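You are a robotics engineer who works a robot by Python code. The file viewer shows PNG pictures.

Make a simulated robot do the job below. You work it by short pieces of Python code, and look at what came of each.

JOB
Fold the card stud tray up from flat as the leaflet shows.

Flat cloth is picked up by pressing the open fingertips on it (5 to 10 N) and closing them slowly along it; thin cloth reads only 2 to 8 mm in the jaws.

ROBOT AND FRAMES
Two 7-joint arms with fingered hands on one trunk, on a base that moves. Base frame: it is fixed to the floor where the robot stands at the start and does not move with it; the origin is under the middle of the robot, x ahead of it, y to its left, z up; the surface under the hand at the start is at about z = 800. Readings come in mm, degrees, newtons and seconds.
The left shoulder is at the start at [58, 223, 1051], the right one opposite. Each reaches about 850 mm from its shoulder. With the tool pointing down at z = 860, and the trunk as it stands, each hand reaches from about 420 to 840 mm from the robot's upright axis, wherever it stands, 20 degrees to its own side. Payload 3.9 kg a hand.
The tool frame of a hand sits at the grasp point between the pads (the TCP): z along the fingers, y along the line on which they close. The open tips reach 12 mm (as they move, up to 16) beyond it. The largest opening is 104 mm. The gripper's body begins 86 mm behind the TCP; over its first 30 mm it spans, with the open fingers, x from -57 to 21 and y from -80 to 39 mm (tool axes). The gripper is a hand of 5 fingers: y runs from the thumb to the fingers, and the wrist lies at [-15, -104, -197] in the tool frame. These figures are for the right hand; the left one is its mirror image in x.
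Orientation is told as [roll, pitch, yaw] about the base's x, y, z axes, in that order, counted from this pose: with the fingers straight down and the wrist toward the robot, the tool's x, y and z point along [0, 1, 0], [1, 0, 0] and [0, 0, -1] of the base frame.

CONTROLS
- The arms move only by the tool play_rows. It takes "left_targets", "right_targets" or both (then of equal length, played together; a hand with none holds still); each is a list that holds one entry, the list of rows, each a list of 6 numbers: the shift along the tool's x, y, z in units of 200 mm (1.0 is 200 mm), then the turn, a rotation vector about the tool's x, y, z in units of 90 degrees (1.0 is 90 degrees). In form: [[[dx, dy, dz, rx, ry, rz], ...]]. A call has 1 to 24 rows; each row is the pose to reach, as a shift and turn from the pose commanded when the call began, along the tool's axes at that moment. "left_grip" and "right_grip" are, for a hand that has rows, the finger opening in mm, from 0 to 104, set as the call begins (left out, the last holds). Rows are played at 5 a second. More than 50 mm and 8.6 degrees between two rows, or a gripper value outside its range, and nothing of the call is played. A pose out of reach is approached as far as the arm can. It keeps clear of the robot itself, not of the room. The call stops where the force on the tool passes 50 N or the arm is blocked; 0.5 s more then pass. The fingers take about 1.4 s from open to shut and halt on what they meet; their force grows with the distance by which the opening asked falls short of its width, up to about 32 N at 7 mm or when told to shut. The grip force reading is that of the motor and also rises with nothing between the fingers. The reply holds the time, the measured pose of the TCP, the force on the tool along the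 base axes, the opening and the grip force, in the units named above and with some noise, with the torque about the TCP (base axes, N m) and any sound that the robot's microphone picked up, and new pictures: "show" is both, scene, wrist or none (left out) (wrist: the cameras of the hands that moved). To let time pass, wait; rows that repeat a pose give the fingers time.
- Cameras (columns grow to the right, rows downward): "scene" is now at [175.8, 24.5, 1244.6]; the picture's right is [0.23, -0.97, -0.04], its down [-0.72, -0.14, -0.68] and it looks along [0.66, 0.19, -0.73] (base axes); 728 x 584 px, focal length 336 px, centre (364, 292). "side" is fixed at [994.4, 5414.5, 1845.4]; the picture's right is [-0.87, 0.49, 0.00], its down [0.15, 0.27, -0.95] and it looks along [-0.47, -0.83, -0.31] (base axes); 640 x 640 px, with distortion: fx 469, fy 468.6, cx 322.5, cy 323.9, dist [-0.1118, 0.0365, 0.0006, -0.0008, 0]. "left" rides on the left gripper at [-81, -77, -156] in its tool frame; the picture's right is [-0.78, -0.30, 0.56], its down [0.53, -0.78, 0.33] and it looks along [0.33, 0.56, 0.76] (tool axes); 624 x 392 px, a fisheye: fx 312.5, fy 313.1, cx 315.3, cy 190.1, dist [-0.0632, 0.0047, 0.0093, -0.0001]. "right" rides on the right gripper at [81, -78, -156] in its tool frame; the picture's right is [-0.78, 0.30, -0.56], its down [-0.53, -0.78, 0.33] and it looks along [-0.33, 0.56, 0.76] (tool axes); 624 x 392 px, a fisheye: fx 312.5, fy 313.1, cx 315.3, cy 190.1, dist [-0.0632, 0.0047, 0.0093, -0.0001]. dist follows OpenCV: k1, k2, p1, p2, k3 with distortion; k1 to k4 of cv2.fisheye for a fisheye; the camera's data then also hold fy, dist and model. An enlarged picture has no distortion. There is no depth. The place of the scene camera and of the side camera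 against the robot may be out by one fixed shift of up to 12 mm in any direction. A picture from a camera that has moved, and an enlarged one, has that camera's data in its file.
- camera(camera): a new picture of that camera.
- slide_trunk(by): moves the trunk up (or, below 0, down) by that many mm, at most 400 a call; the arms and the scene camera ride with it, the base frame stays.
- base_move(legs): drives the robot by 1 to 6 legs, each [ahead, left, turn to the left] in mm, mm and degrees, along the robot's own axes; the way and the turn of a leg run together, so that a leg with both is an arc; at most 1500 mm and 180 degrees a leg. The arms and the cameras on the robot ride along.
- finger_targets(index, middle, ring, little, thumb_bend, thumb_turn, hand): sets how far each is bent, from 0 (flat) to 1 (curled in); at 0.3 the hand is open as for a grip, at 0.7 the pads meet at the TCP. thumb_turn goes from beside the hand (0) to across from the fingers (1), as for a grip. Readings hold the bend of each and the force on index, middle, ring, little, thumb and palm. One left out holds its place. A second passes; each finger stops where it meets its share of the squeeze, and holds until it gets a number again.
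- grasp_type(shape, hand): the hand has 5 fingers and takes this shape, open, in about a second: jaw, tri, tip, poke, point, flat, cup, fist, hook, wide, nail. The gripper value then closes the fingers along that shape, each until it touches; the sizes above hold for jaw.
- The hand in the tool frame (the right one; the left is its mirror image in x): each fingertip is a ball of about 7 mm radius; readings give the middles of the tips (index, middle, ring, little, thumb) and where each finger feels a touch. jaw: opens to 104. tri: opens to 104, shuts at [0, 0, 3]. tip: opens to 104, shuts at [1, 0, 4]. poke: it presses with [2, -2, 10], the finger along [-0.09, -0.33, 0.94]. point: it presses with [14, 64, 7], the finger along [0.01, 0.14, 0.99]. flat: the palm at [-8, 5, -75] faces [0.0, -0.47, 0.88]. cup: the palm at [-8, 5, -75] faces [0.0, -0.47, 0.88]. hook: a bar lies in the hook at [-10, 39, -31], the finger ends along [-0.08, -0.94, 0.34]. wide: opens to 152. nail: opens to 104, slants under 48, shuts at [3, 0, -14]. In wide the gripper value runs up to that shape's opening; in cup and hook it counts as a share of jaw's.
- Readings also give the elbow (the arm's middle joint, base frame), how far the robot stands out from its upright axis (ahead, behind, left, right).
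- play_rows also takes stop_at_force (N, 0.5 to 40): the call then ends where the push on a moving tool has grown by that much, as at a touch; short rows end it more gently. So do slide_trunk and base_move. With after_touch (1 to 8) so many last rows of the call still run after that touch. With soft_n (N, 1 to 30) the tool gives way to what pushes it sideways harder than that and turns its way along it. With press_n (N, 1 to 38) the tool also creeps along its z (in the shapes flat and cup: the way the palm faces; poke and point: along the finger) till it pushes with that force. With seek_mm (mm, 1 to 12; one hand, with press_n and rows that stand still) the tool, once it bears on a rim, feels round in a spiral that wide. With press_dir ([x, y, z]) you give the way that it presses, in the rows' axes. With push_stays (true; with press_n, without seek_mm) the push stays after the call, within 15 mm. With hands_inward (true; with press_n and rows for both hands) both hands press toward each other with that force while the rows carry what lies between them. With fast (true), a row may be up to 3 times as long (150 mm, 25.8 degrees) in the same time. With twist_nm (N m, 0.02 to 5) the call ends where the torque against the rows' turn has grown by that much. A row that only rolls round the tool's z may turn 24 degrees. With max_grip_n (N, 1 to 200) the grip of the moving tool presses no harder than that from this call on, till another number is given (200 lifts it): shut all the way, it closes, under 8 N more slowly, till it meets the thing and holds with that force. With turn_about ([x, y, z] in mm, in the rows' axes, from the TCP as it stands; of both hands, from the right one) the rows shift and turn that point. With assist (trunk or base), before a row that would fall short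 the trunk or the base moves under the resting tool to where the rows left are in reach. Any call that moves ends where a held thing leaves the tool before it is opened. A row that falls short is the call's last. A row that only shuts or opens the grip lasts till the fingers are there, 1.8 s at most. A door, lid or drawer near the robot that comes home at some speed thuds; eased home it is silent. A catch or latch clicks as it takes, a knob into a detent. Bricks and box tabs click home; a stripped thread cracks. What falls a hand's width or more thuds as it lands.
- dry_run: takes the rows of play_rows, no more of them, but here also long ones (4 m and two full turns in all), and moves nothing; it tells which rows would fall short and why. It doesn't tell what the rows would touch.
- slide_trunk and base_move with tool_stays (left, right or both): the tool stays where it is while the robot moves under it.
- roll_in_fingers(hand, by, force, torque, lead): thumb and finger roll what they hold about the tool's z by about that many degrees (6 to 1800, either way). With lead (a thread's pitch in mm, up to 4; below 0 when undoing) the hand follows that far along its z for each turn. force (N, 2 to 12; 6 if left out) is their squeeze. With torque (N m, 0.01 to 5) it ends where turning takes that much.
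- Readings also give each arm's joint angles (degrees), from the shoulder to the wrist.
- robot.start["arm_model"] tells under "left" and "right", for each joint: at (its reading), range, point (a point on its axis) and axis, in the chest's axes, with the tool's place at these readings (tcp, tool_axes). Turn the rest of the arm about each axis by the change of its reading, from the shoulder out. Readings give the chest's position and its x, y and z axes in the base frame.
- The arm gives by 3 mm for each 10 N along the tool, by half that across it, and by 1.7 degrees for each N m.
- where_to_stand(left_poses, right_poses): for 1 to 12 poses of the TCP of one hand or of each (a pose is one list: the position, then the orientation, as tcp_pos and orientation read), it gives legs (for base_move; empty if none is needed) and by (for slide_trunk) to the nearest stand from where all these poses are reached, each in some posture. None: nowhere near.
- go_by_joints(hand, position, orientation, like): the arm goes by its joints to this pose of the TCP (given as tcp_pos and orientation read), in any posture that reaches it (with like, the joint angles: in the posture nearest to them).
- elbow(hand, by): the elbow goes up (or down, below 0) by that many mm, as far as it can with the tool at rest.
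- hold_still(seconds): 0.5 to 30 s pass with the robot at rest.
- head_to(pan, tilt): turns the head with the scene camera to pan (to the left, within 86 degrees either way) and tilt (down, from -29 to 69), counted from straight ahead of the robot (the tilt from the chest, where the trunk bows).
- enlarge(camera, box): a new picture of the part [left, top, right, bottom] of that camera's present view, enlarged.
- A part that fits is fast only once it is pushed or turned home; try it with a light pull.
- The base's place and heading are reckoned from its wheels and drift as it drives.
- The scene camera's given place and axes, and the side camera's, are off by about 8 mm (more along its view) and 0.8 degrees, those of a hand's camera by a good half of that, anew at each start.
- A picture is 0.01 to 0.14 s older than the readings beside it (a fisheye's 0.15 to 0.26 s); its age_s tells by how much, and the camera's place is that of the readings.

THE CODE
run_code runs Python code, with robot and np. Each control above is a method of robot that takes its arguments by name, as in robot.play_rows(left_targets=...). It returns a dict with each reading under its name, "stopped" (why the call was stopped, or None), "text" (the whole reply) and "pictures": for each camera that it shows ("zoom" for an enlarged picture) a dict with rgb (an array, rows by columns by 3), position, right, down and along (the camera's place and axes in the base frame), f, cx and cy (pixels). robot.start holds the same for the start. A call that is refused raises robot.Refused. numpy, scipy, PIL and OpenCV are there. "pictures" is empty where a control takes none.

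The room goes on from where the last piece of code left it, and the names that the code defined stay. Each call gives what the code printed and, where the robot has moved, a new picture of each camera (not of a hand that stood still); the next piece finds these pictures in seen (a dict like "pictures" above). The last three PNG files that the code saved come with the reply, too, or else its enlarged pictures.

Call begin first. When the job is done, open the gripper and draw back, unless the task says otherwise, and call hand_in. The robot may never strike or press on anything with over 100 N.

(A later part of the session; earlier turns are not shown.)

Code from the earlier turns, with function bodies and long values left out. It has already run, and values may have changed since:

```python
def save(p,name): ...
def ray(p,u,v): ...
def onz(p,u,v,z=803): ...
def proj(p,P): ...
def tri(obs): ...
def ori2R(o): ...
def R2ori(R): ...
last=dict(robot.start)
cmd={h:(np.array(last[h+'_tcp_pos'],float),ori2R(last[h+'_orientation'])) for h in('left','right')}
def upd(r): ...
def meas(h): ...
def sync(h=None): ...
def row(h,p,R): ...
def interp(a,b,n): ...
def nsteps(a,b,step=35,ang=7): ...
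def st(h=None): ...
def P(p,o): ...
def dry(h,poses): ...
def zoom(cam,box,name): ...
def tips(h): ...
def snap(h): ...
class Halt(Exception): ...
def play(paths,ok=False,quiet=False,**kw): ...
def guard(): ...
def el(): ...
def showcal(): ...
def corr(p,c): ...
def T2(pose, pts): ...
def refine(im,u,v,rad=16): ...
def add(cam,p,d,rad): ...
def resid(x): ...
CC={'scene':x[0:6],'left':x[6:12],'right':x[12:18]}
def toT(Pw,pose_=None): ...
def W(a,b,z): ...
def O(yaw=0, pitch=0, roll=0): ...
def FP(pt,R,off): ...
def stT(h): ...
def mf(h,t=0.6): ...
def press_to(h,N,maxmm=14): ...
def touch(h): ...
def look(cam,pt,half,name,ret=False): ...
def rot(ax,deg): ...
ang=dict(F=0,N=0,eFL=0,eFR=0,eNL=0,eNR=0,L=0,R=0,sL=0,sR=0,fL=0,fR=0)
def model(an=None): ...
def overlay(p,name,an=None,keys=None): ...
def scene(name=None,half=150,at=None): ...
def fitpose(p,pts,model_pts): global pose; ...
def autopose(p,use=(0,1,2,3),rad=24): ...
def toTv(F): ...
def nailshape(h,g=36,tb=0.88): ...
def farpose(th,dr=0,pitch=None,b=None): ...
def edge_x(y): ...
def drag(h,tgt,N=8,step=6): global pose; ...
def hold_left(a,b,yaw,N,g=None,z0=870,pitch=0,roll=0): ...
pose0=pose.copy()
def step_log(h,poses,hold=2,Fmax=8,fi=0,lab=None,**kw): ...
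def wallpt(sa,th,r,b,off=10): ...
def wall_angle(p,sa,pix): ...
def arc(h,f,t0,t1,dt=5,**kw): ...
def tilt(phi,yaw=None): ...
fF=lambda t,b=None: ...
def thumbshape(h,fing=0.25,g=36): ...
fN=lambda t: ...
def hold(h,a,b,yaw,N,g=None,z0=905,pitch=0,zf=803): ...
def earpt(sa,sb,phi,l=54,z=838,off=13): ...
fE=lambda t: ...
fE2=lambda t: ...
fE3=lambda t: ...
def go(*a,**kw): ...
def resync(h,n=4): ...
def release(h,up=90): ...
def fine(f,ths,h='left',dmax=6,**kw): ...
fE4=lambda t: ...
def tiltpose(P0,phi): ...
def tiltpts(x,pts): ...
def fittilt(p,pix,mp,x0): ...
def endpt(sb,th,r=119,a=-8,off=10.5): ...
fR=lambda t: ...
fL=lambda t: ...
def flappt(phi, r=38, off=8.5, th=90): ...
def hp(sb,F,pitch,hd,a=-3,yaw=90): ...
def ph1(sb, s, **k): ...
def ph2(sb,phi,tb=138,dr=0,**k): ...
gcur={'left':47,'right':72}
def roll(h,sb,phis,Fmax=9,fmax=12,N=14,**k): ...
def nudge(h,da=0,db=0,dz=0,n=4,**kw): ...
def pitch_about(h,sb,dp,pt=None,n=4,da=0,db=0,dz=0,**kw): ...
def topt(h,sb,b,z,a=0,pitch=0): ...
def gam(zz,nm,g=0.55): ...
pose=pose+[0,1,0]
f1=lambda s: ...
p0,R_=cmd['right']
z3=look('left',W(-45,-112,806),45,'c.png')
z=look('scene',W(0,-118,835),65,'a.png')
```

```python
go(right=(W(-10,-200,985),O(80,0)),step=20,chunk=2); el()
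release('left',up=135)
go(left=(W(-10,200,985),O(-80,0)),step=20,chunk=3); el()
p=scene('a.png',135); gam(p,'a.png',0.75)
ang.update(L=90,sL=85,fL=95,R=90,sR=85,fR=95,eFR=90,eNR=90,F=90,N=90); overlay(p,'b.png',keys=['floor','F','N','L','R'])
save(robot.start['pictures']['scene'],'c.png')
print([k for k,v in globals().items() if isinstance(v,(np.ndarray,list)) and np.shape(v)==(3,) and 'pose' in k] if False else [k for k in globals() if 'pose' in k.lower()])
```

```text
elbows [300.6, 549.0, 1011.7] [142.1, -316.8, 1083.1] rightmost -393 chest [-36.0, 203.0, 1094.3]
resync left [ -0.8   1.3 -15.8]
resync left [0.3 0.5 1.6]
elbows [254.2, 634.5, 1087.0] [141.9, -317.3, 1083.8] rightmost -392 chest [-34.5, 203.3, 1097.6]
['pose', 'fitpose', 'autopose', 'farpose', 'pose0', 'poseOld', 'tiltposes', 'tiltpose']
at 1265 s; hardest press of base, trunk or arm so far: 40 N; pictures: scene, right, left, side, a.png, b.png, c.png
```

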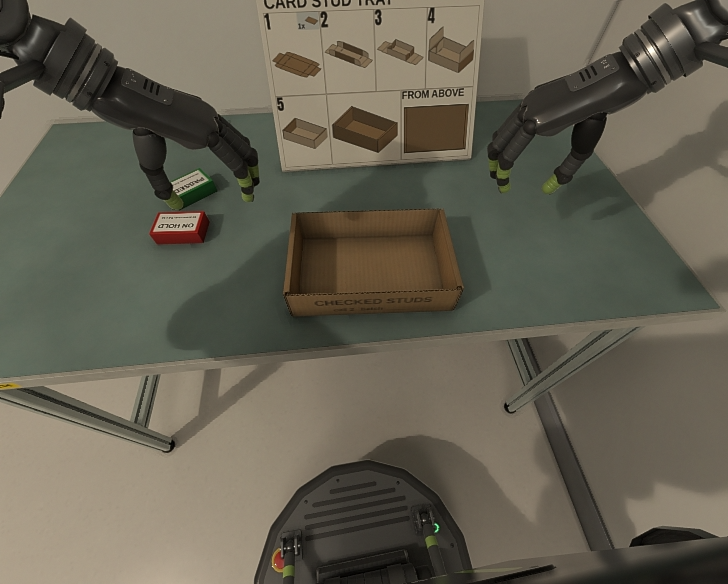

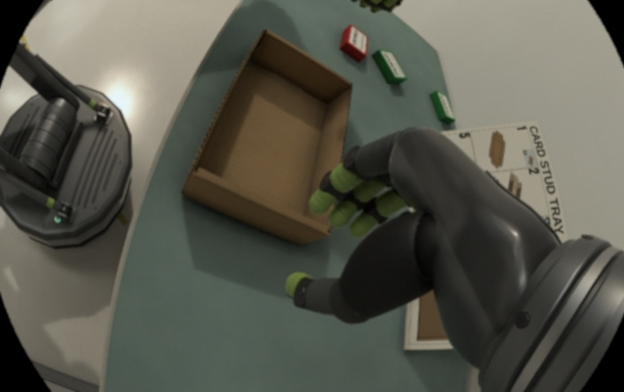

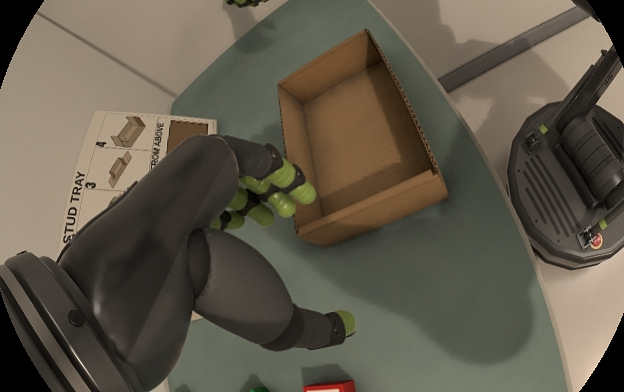

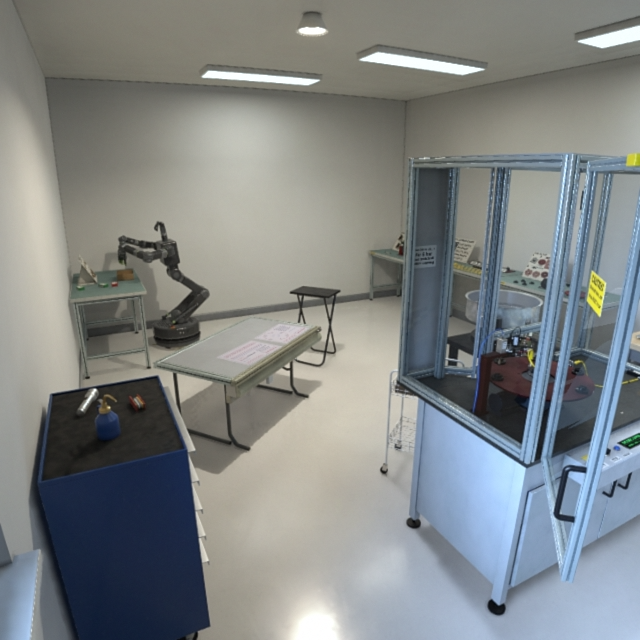

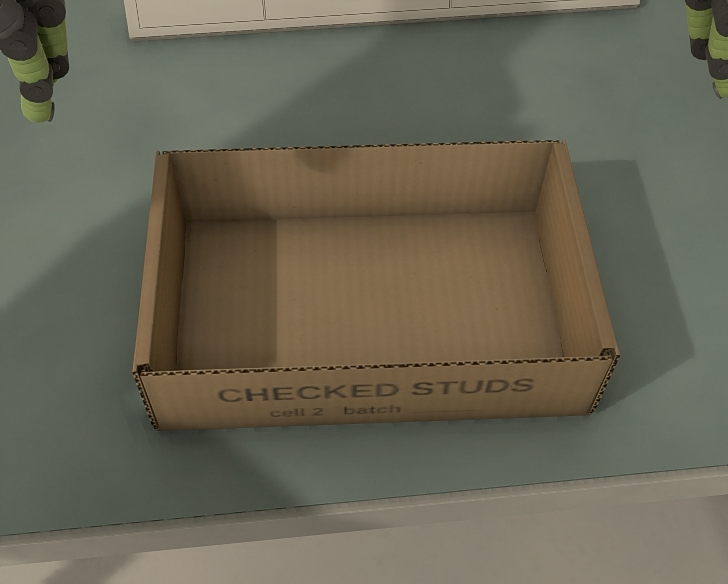

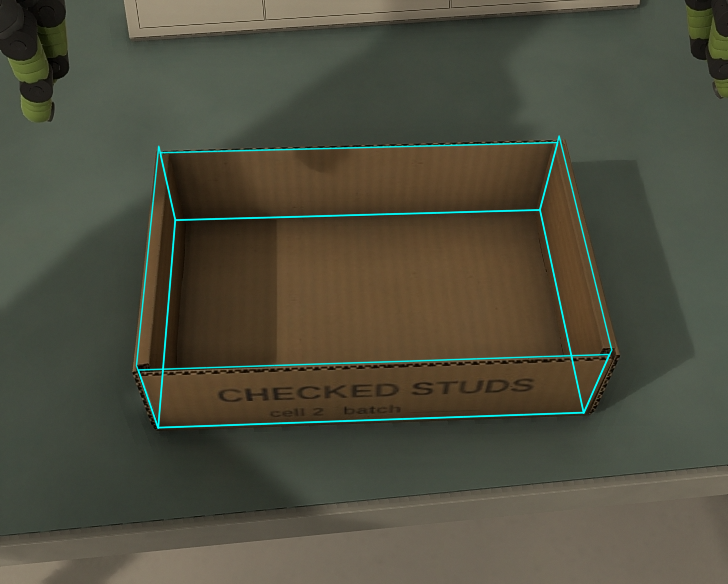

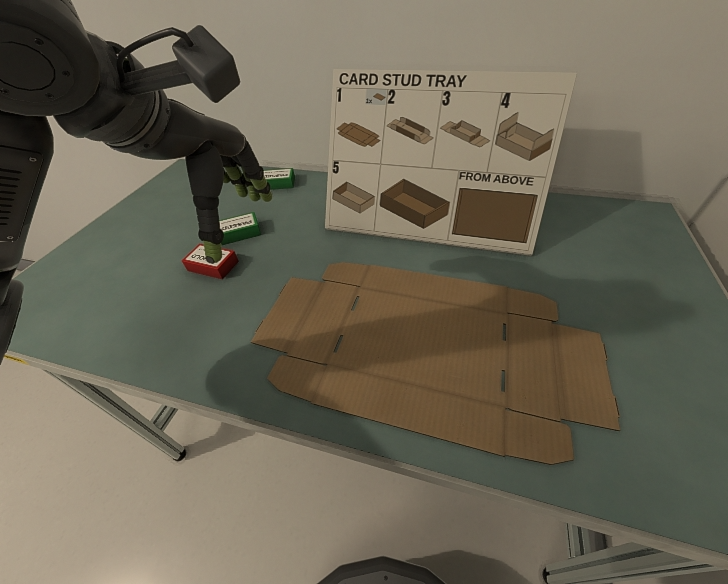

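```python
ps=corr(robot.start['pictures']['scene'],CC['scene'])
S=np.array([onz(ps,*uv,802.5) for uv in [(356,302),(339,343),(504,331),(503,381)]]); print('start slots',S,S.mean(0))
d=(S[0]+S[1])/2-(S[2]+S[3])/2; print('start yaw',np.degrees(np.arctan2(-d[0],d[1])))
print('pose0',pose0,'now',pose)
pn=corr(robot.camera(camera='scene')['pictures']['scene'],CC['scene'])
for nm,a,b,z in [('red near-right bottom',(222,279),(202,242),800),('red near-left bottom',(185,273),(154,244),800),('leaflet L',(326,229),(282,171),800),('leaflet R',(535,255),(470,159),800)]:
    print(nm,onz(ps,*a,z),onz(pn,*b,z))
print('near',wall_angle(p,-1,[(200,372),(375,366),(560,360)]),'far',wall_angle(p,1,[(200,151),(375,146),(530,142)]))
for uv in [(133,372),(156,152),(619,356),(566,142)]: print('end top',toT(onz(p,*uv,866)))
for uv in [(156,430),(592,414)]: print('end bottom',toT(onz(p,*uv,800.5)))
z2=look('left',W(0,0,830),150,'b.png'); gam(z2,'b.png',0.75)
z3=look('right',W(0,0,830),150,'c.png'); gam(z3,'c.png',0.75)
z=look('scene',np.array([735,110,880]),110,'a.png')
```

```text
start slots [[541.6 146.6 802.5]
 [453.6 152.1 802.5]
 [525.9 -96.9 802.5]
 [437.1 -91.6 802.5]] [489.5  27.6 802.5]
start yaw -3.781912347667419
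pose0 [479.3  26.8  -5. ] now [438.2 122.3  -6.4]
red near-right bottom [552.9 414.6 800. ] [552.8 414.7 800. ]
red near-left bottom [554.9 497.2 800. ] [560.9 500.5 800. ]
leaflet L [738.  263.8 800. ] [737.5 264.7 800. ]
leaflet R [ 724.2 -163.   800. ] [ 718.4 -155.8  800. ]
near [87.4, 87.5, 87.4] far [89.8, 89.3, 89.3]
end top [-83.9 128.1 866. ]
end top [ 80.3 127.9 866. ]
end top [ -84.  -130.7  866. ]
end top [  79.8 -131.   866. ]
end bottom [-82.2 127.3 800.5]
end bottom [ -81.8 -131.8  800.5]
at 1265 s; hardest press of base, trunk or arm so far: 40 N; pictures: b.png, c.png, a.png
```

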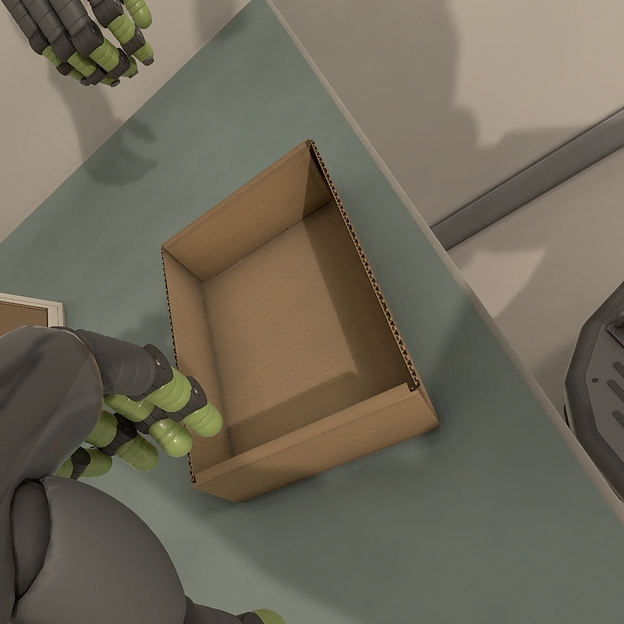

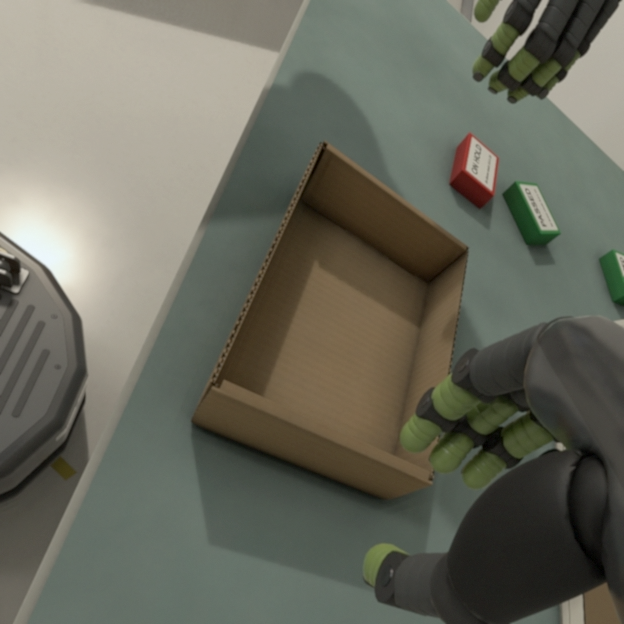

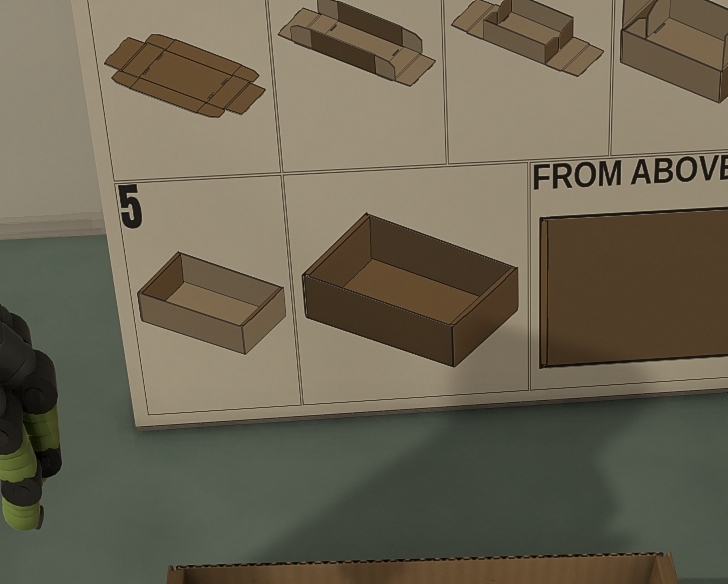

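```python
pose=pose+np.array([-0.5,-1.5,0])
go(right=(np.array([380.,-190,1010]),O(60,10)),step=20,chunk=2); el()
Pn=(W(-83.5,22,845),O(0,0))
dp=np.array([489.5-pose[0],27.6-pose[1],0])
dry('left',[(W(-60,90,980),O(-40,0)),(W(-83.5,22,940),O(0,0)),Pn,(Pn[0]+dp,Pn[1]),(Pn[0]+dp+[0,0,110],Pn[1])])
go(left=(W(-60,90,980),O(-40,0)),chunk=3,left_grip=50); el()
go(left=(W(-83.5,22,940),O(0,0)),chunk=3); el()
go(left=(W(-83.5,22,890),O(0,0)),step=15)
go(left=Pn,step=5,stop_at_force=3); print(toT(tips('left'))); st('left')
```

```text
elbows [254.2, 634.5, 1087.0] [22.5, -347.8, 1098.8] rightmost -406 chest [-34.2, 202.8, 1097.4]
every row is in reach
left fingertips at the last pose, as now bent (base frame): [[452.0, 48.0, 950.0], [454.0, 64.0, 950.0], [457.0, 81.0, 954.0], [459.0, 95.0, 968.0], [366.0, 63.0, 951.0]]
elbows [280.9, 599.7, 1120.8] [24.2, -347.7, 1095.7] rightmost -407 chest [-34.2, 202.1, 1094.4]
elbows [324.3, 476.7, 1133.0] [20.4, -345.8, 1098.5] rightmost -408 chest [-33.4, 201.9, 1094.2]
[[ -50.6   15.3  840.2]
 [ -50.4   32.6  839.4]
 [ -51.4   49.6  843.3]
 [ -48.5   62.9  855.7]
 [-116.2   20.9  840.5]]
L p [357.9 151.  843.7] o [-0.4  0.  -6.5] F [ 0.4 -0.4 -0.4] ff [0.0, 0.0, 0.0, 0.1, 0.0, 0.0] op 48.7 err [ 0.7 -1.1 -1.3]
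at 1278 s; hardest press of base, trunk or arm so far: 40 N; pictures: scene, right, left, side
```

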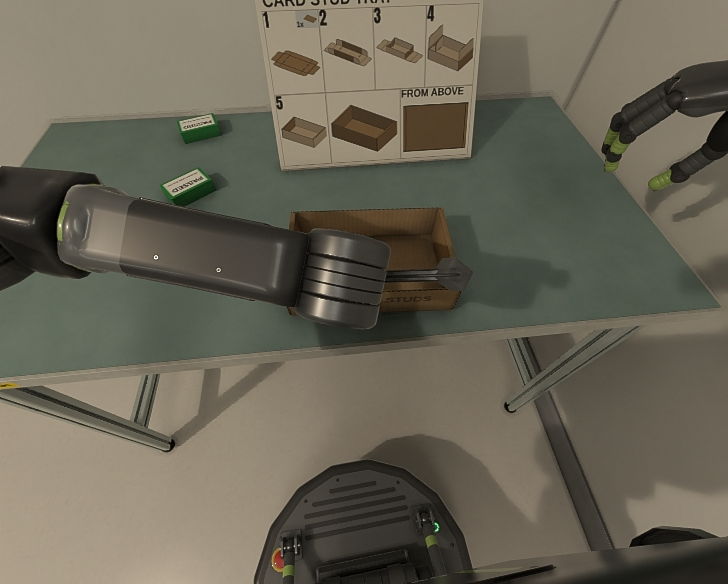

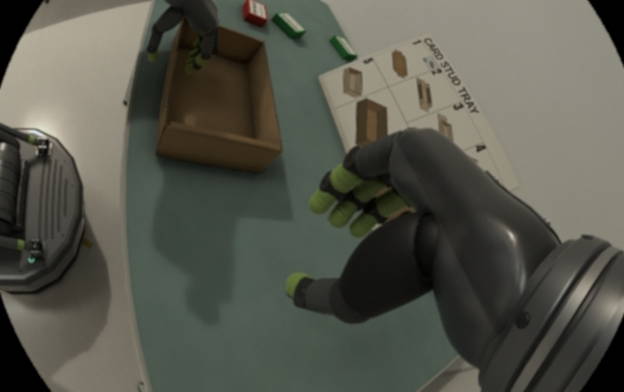

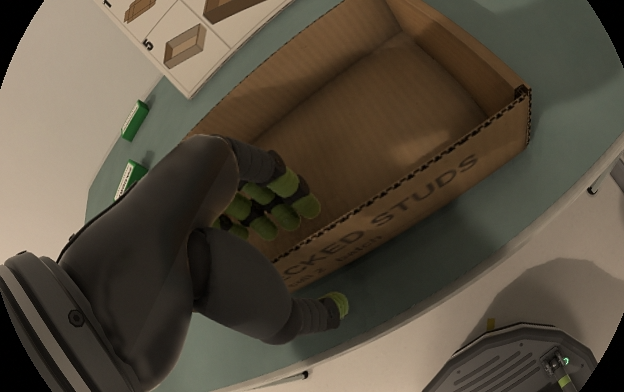

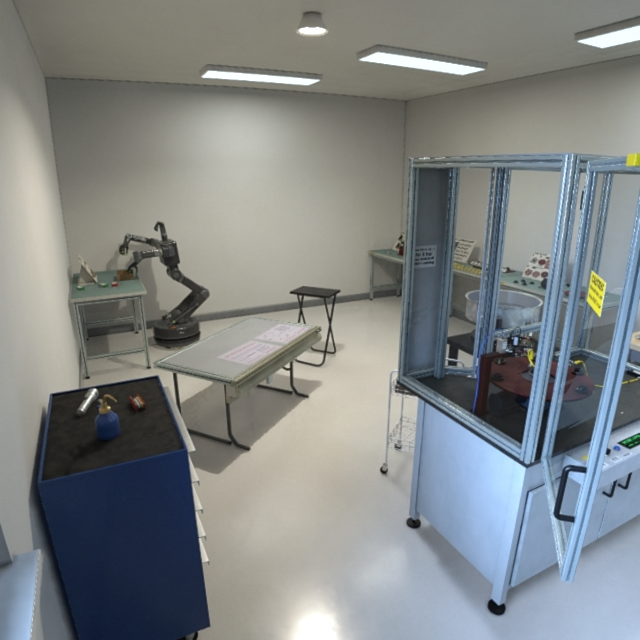

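```python
play({'left':[cmd['left']]*14},left_grip=0,max_grip_n=8); st('left')
p0,R_=cmd['left']
go(left=(p0+dp+[0,0,0.5],R_),step=6); st('left')
play({'left':[cmd['left']]*9},left_grip=50,max_grip_n=200,ok=True); st('left')
p0,R_=cmd['left']
go(left=(p0+[0,0,50],R_),step=8,stop_at_force=3)
go(left=(p0+[0,0,110],R_),step=20)
pose=pose+dp
go(left=(np.array([430.,270,990]),O(-70,0)),chunk=3); el()
p=scene('a.png',135); gam(p,'a.png',0.75)
```

```text
L p [358.1 151.2 843.3] o [-0.4  0.  -6.5] F [0.7 0.4 0.3] ff [7.5, 0.1, 0.8, 0.7, 8.6, 0.0] op 0.2 err [ 0.9 -0.9 -1.7]
L p [409.4  56.9 843.6] o [-0.3  0.1 -6.4] F [0.6 0.5 0.2] ff [5.9, 0.3, 0.6, 0.1, 7.0, 0.0] op 0.2 err [ 0.4 -1.9 -1.9]
L p [409.5  56.9 843.8] o [-0.4  0.1 -6.5] F [ 0.  -0.1  1. ] ff [0.0, 0.0, 0.1, 0.0, 0.0, 0.0] op 49.4 err [ 0.5 -1.9 -1.7]
elbows [266.2, 619.6, 1093.2] [23.5, -346.2, 1096.4] rightmost -406 chest [-34.3, 203.4, 1094.1]
at 1297 s; hardest press of base, trunk or arm so far: 40 N; pictures: scene, left, side, a.png
```

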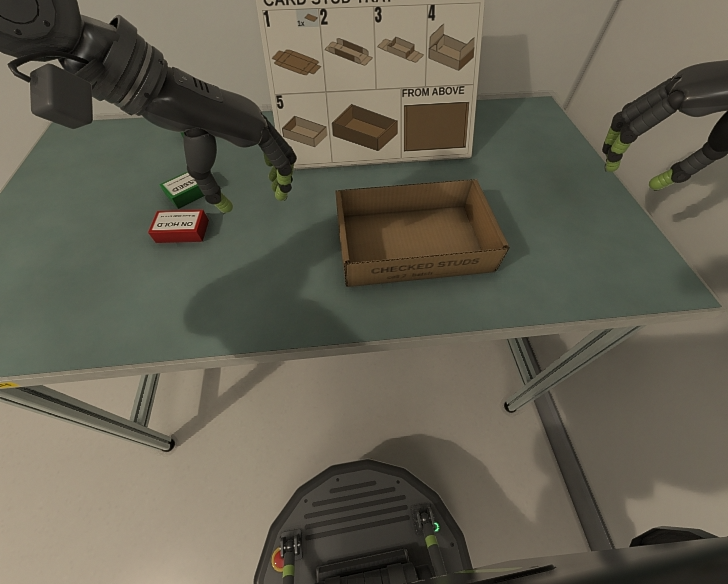

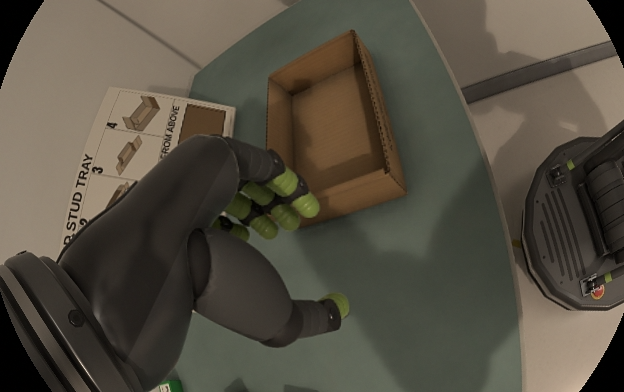

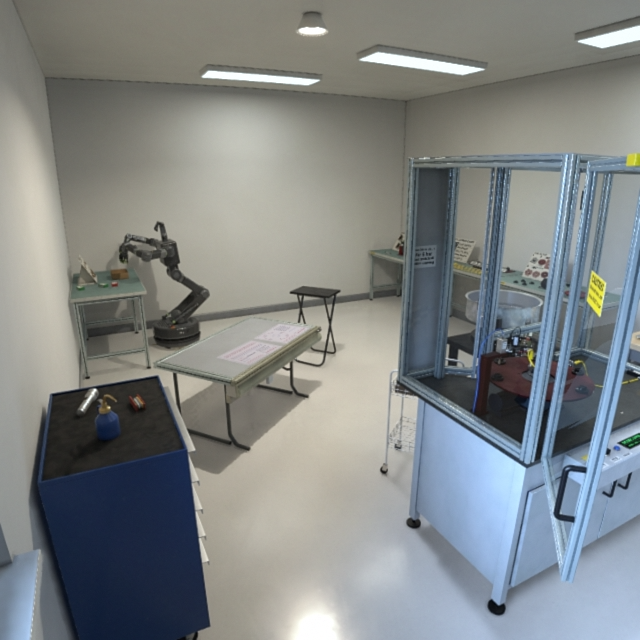

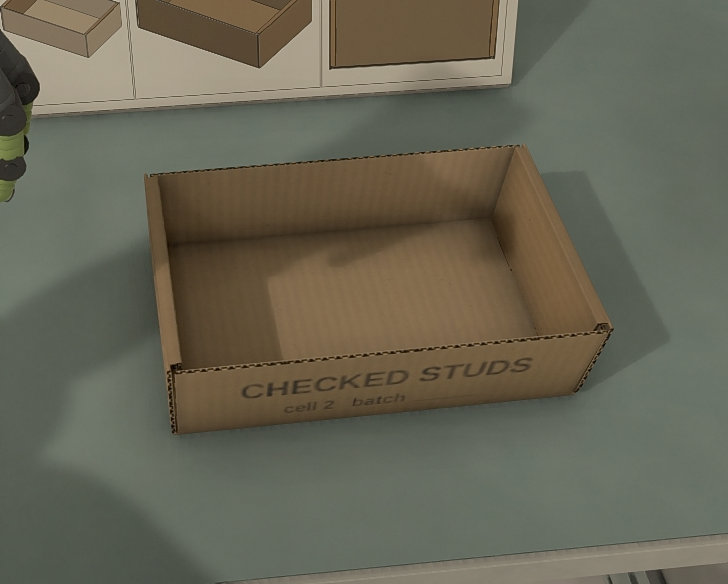

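```python
play({'left':[cmd['left']]*7,'right':[cmd['right']]*7},left_grip=104,right_grip=104)
r=upd(robot.hold_still(seconds=10)); print([l for l in r['text'].split('\n') if 'heard' in l])
p=scene('a.png',135)
fitpose(p,[(174,433),(577,393),(169,369),(146,176),(612,329),(524,145)],np.array([(-82.5,129.3,800.5),(-82.5,-129.3,800.5),(-82.5,129.3,867),(82.5,129.3,867),(-82.5,-129.3,867),(82.5,-129.3,867)]))
print('near',wall_angle(p,-1,[(220,366),(400,349),(560,334)]),'far',wall_angle(p,1,[(200,171),(350,159),(490,148)]))
z2=look('left',W(0,-120,810),42,'b.png'); gam(z2,'b.png',0.6)
z3=look('right',W(0,120,810),42,'c.png'); gam(z3,'c.png',0.6)
gam(p,'a.png',0.75)
```

```text
[]
pose [487.9  35.7  -1.7] res [-2.9  0.9 -2.1  1.7 -0.9  0.4  3.   0.6  0.9 -1.6  2.  -2.1]
near [90.5, 90.3, 90.0] far [88.4, 88.4, 88.5]
at 1314 s; hardest press of base, trunk or arm so far: 40 N; pictures: scene, right, left, side, b.png, c.png, a.png
```

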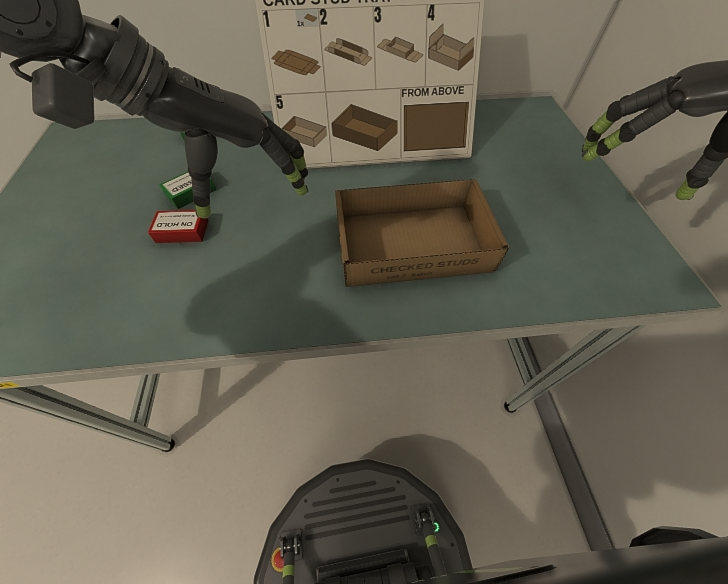

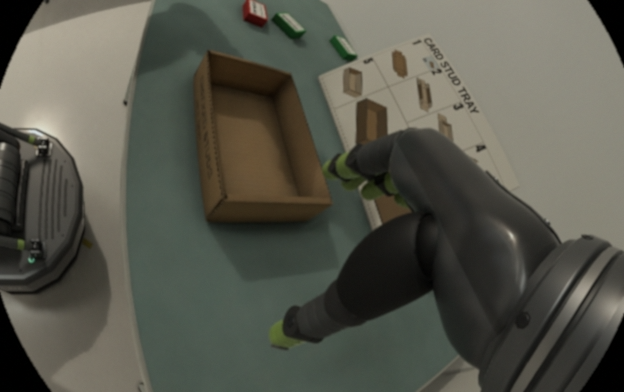

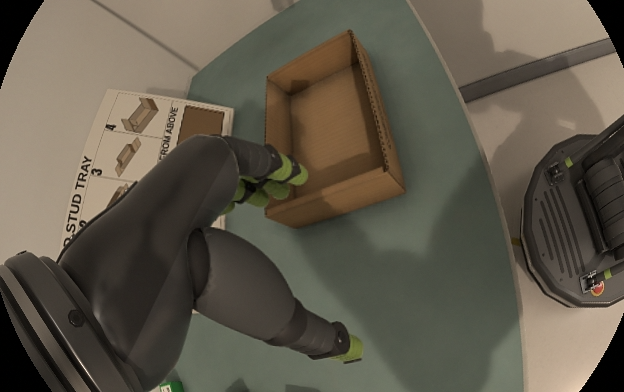

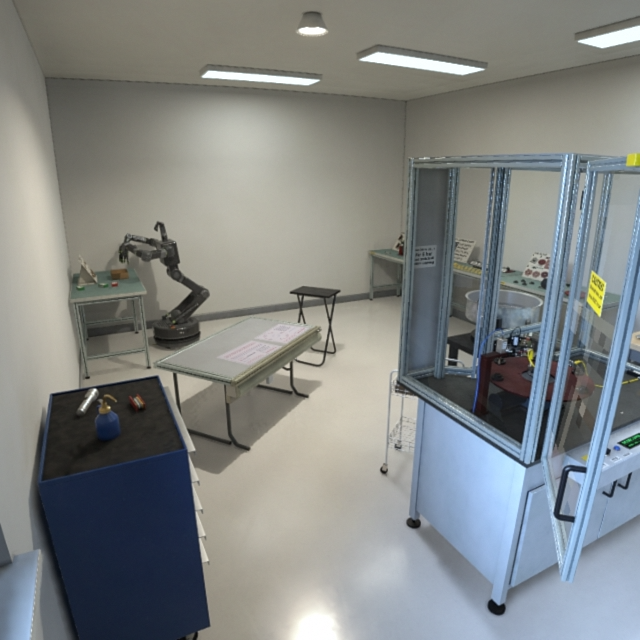

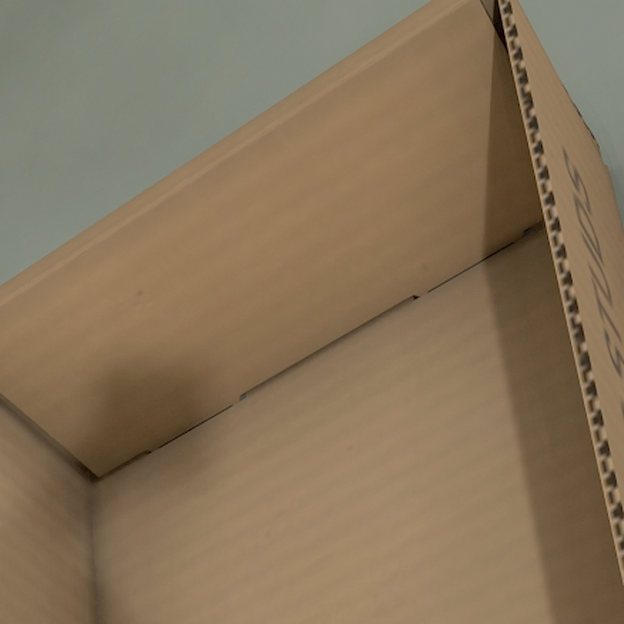

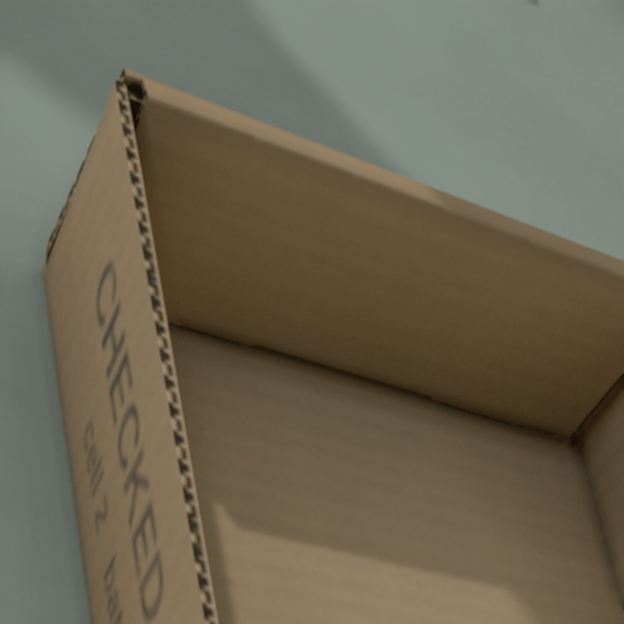

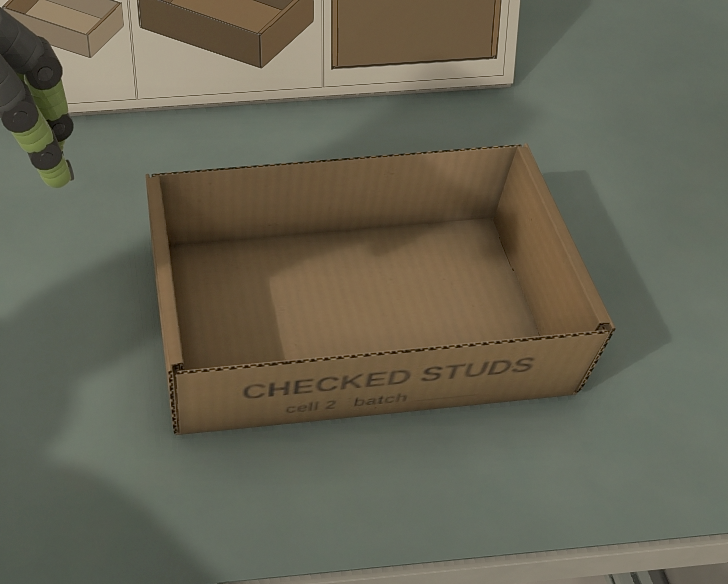

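```python
go(left=(np.array([385.,350,1010]),O(-60,5)),step=20,chunk=3); el()
r=upd(robot.base_move(legs=[[-40,0,0]])); print(r['stopped']); sync()
r=upd(robot.hold_still(seconds=3)); st()
p=scene('a.png',135); gam(p,'a.png',0.75)
```

```text
elbows [182.0, 702.3, 1097.3] [21.1, -348.1, 1098.6] rightmost -406 chest [-35.8, 203.1, 1097.1]
None
L p [ 346.9  349.6 1008.3] o [  0.1  -5.1 -61.8] F [ 0.3 -0.6  0.1] ff [0.0, 0.0, 0.0, 0.0, 0.0, 0.0] op 96.4 err [-0.2  0.   0.1]
R p [ 338.6 -187.8 1010.6] o [-0.1 -9.9 53.6] F [0.4 0.4 0.4] ff [0.1, 0.1, 0.0, 0.0, 0.0, 0.0] op 103.2 err [-0.1  0.1  0.2]
at 1323 s; hardest press of base, trunk or arm so far: 40 N; pictures: scene, right, left, side, a.png
```

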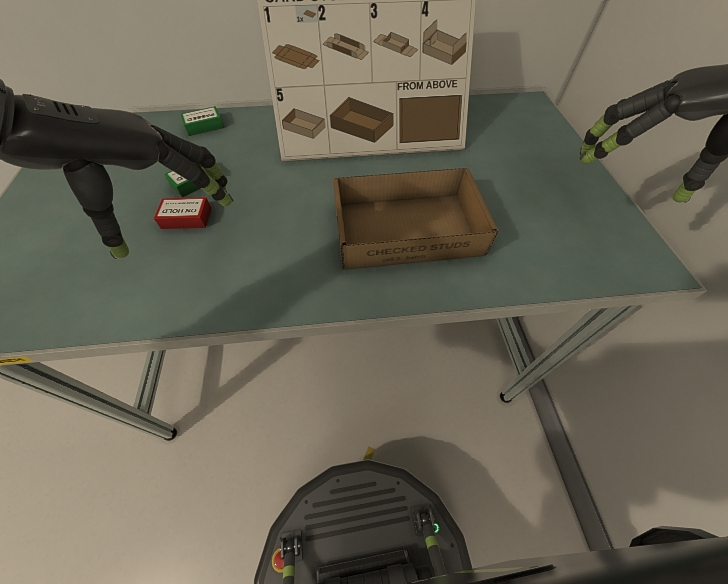

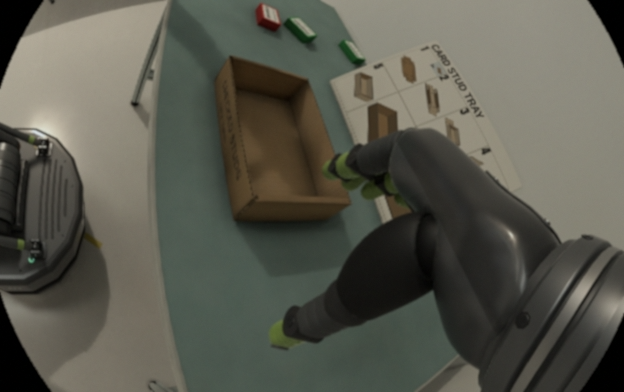

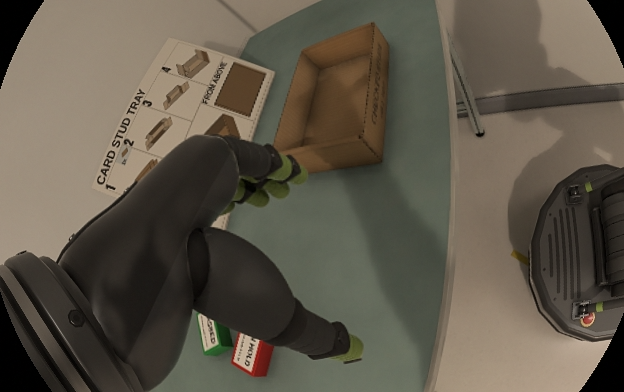

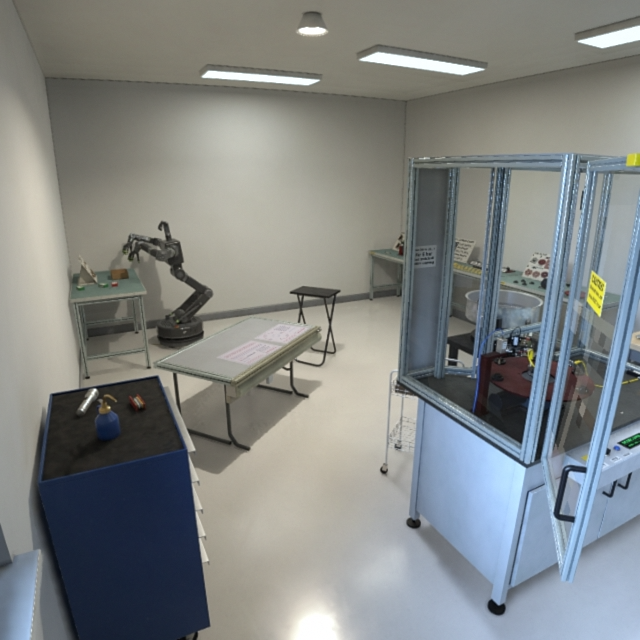

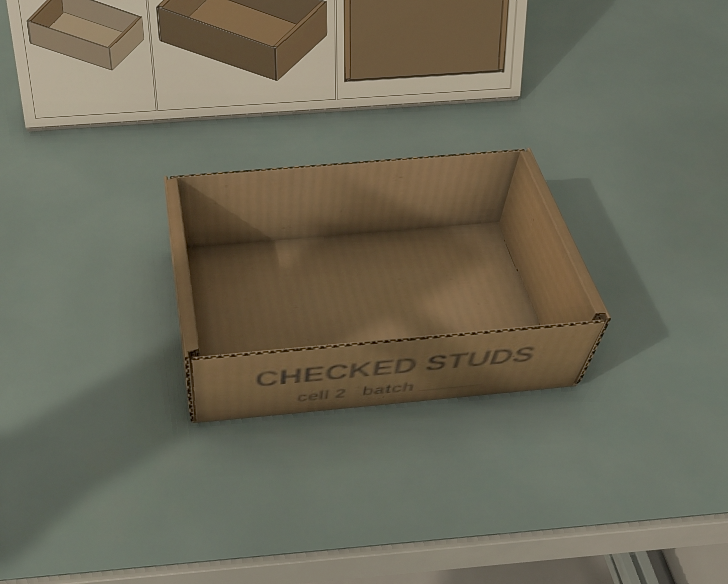

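Request:
hand_in()

```text
Handed in.
```

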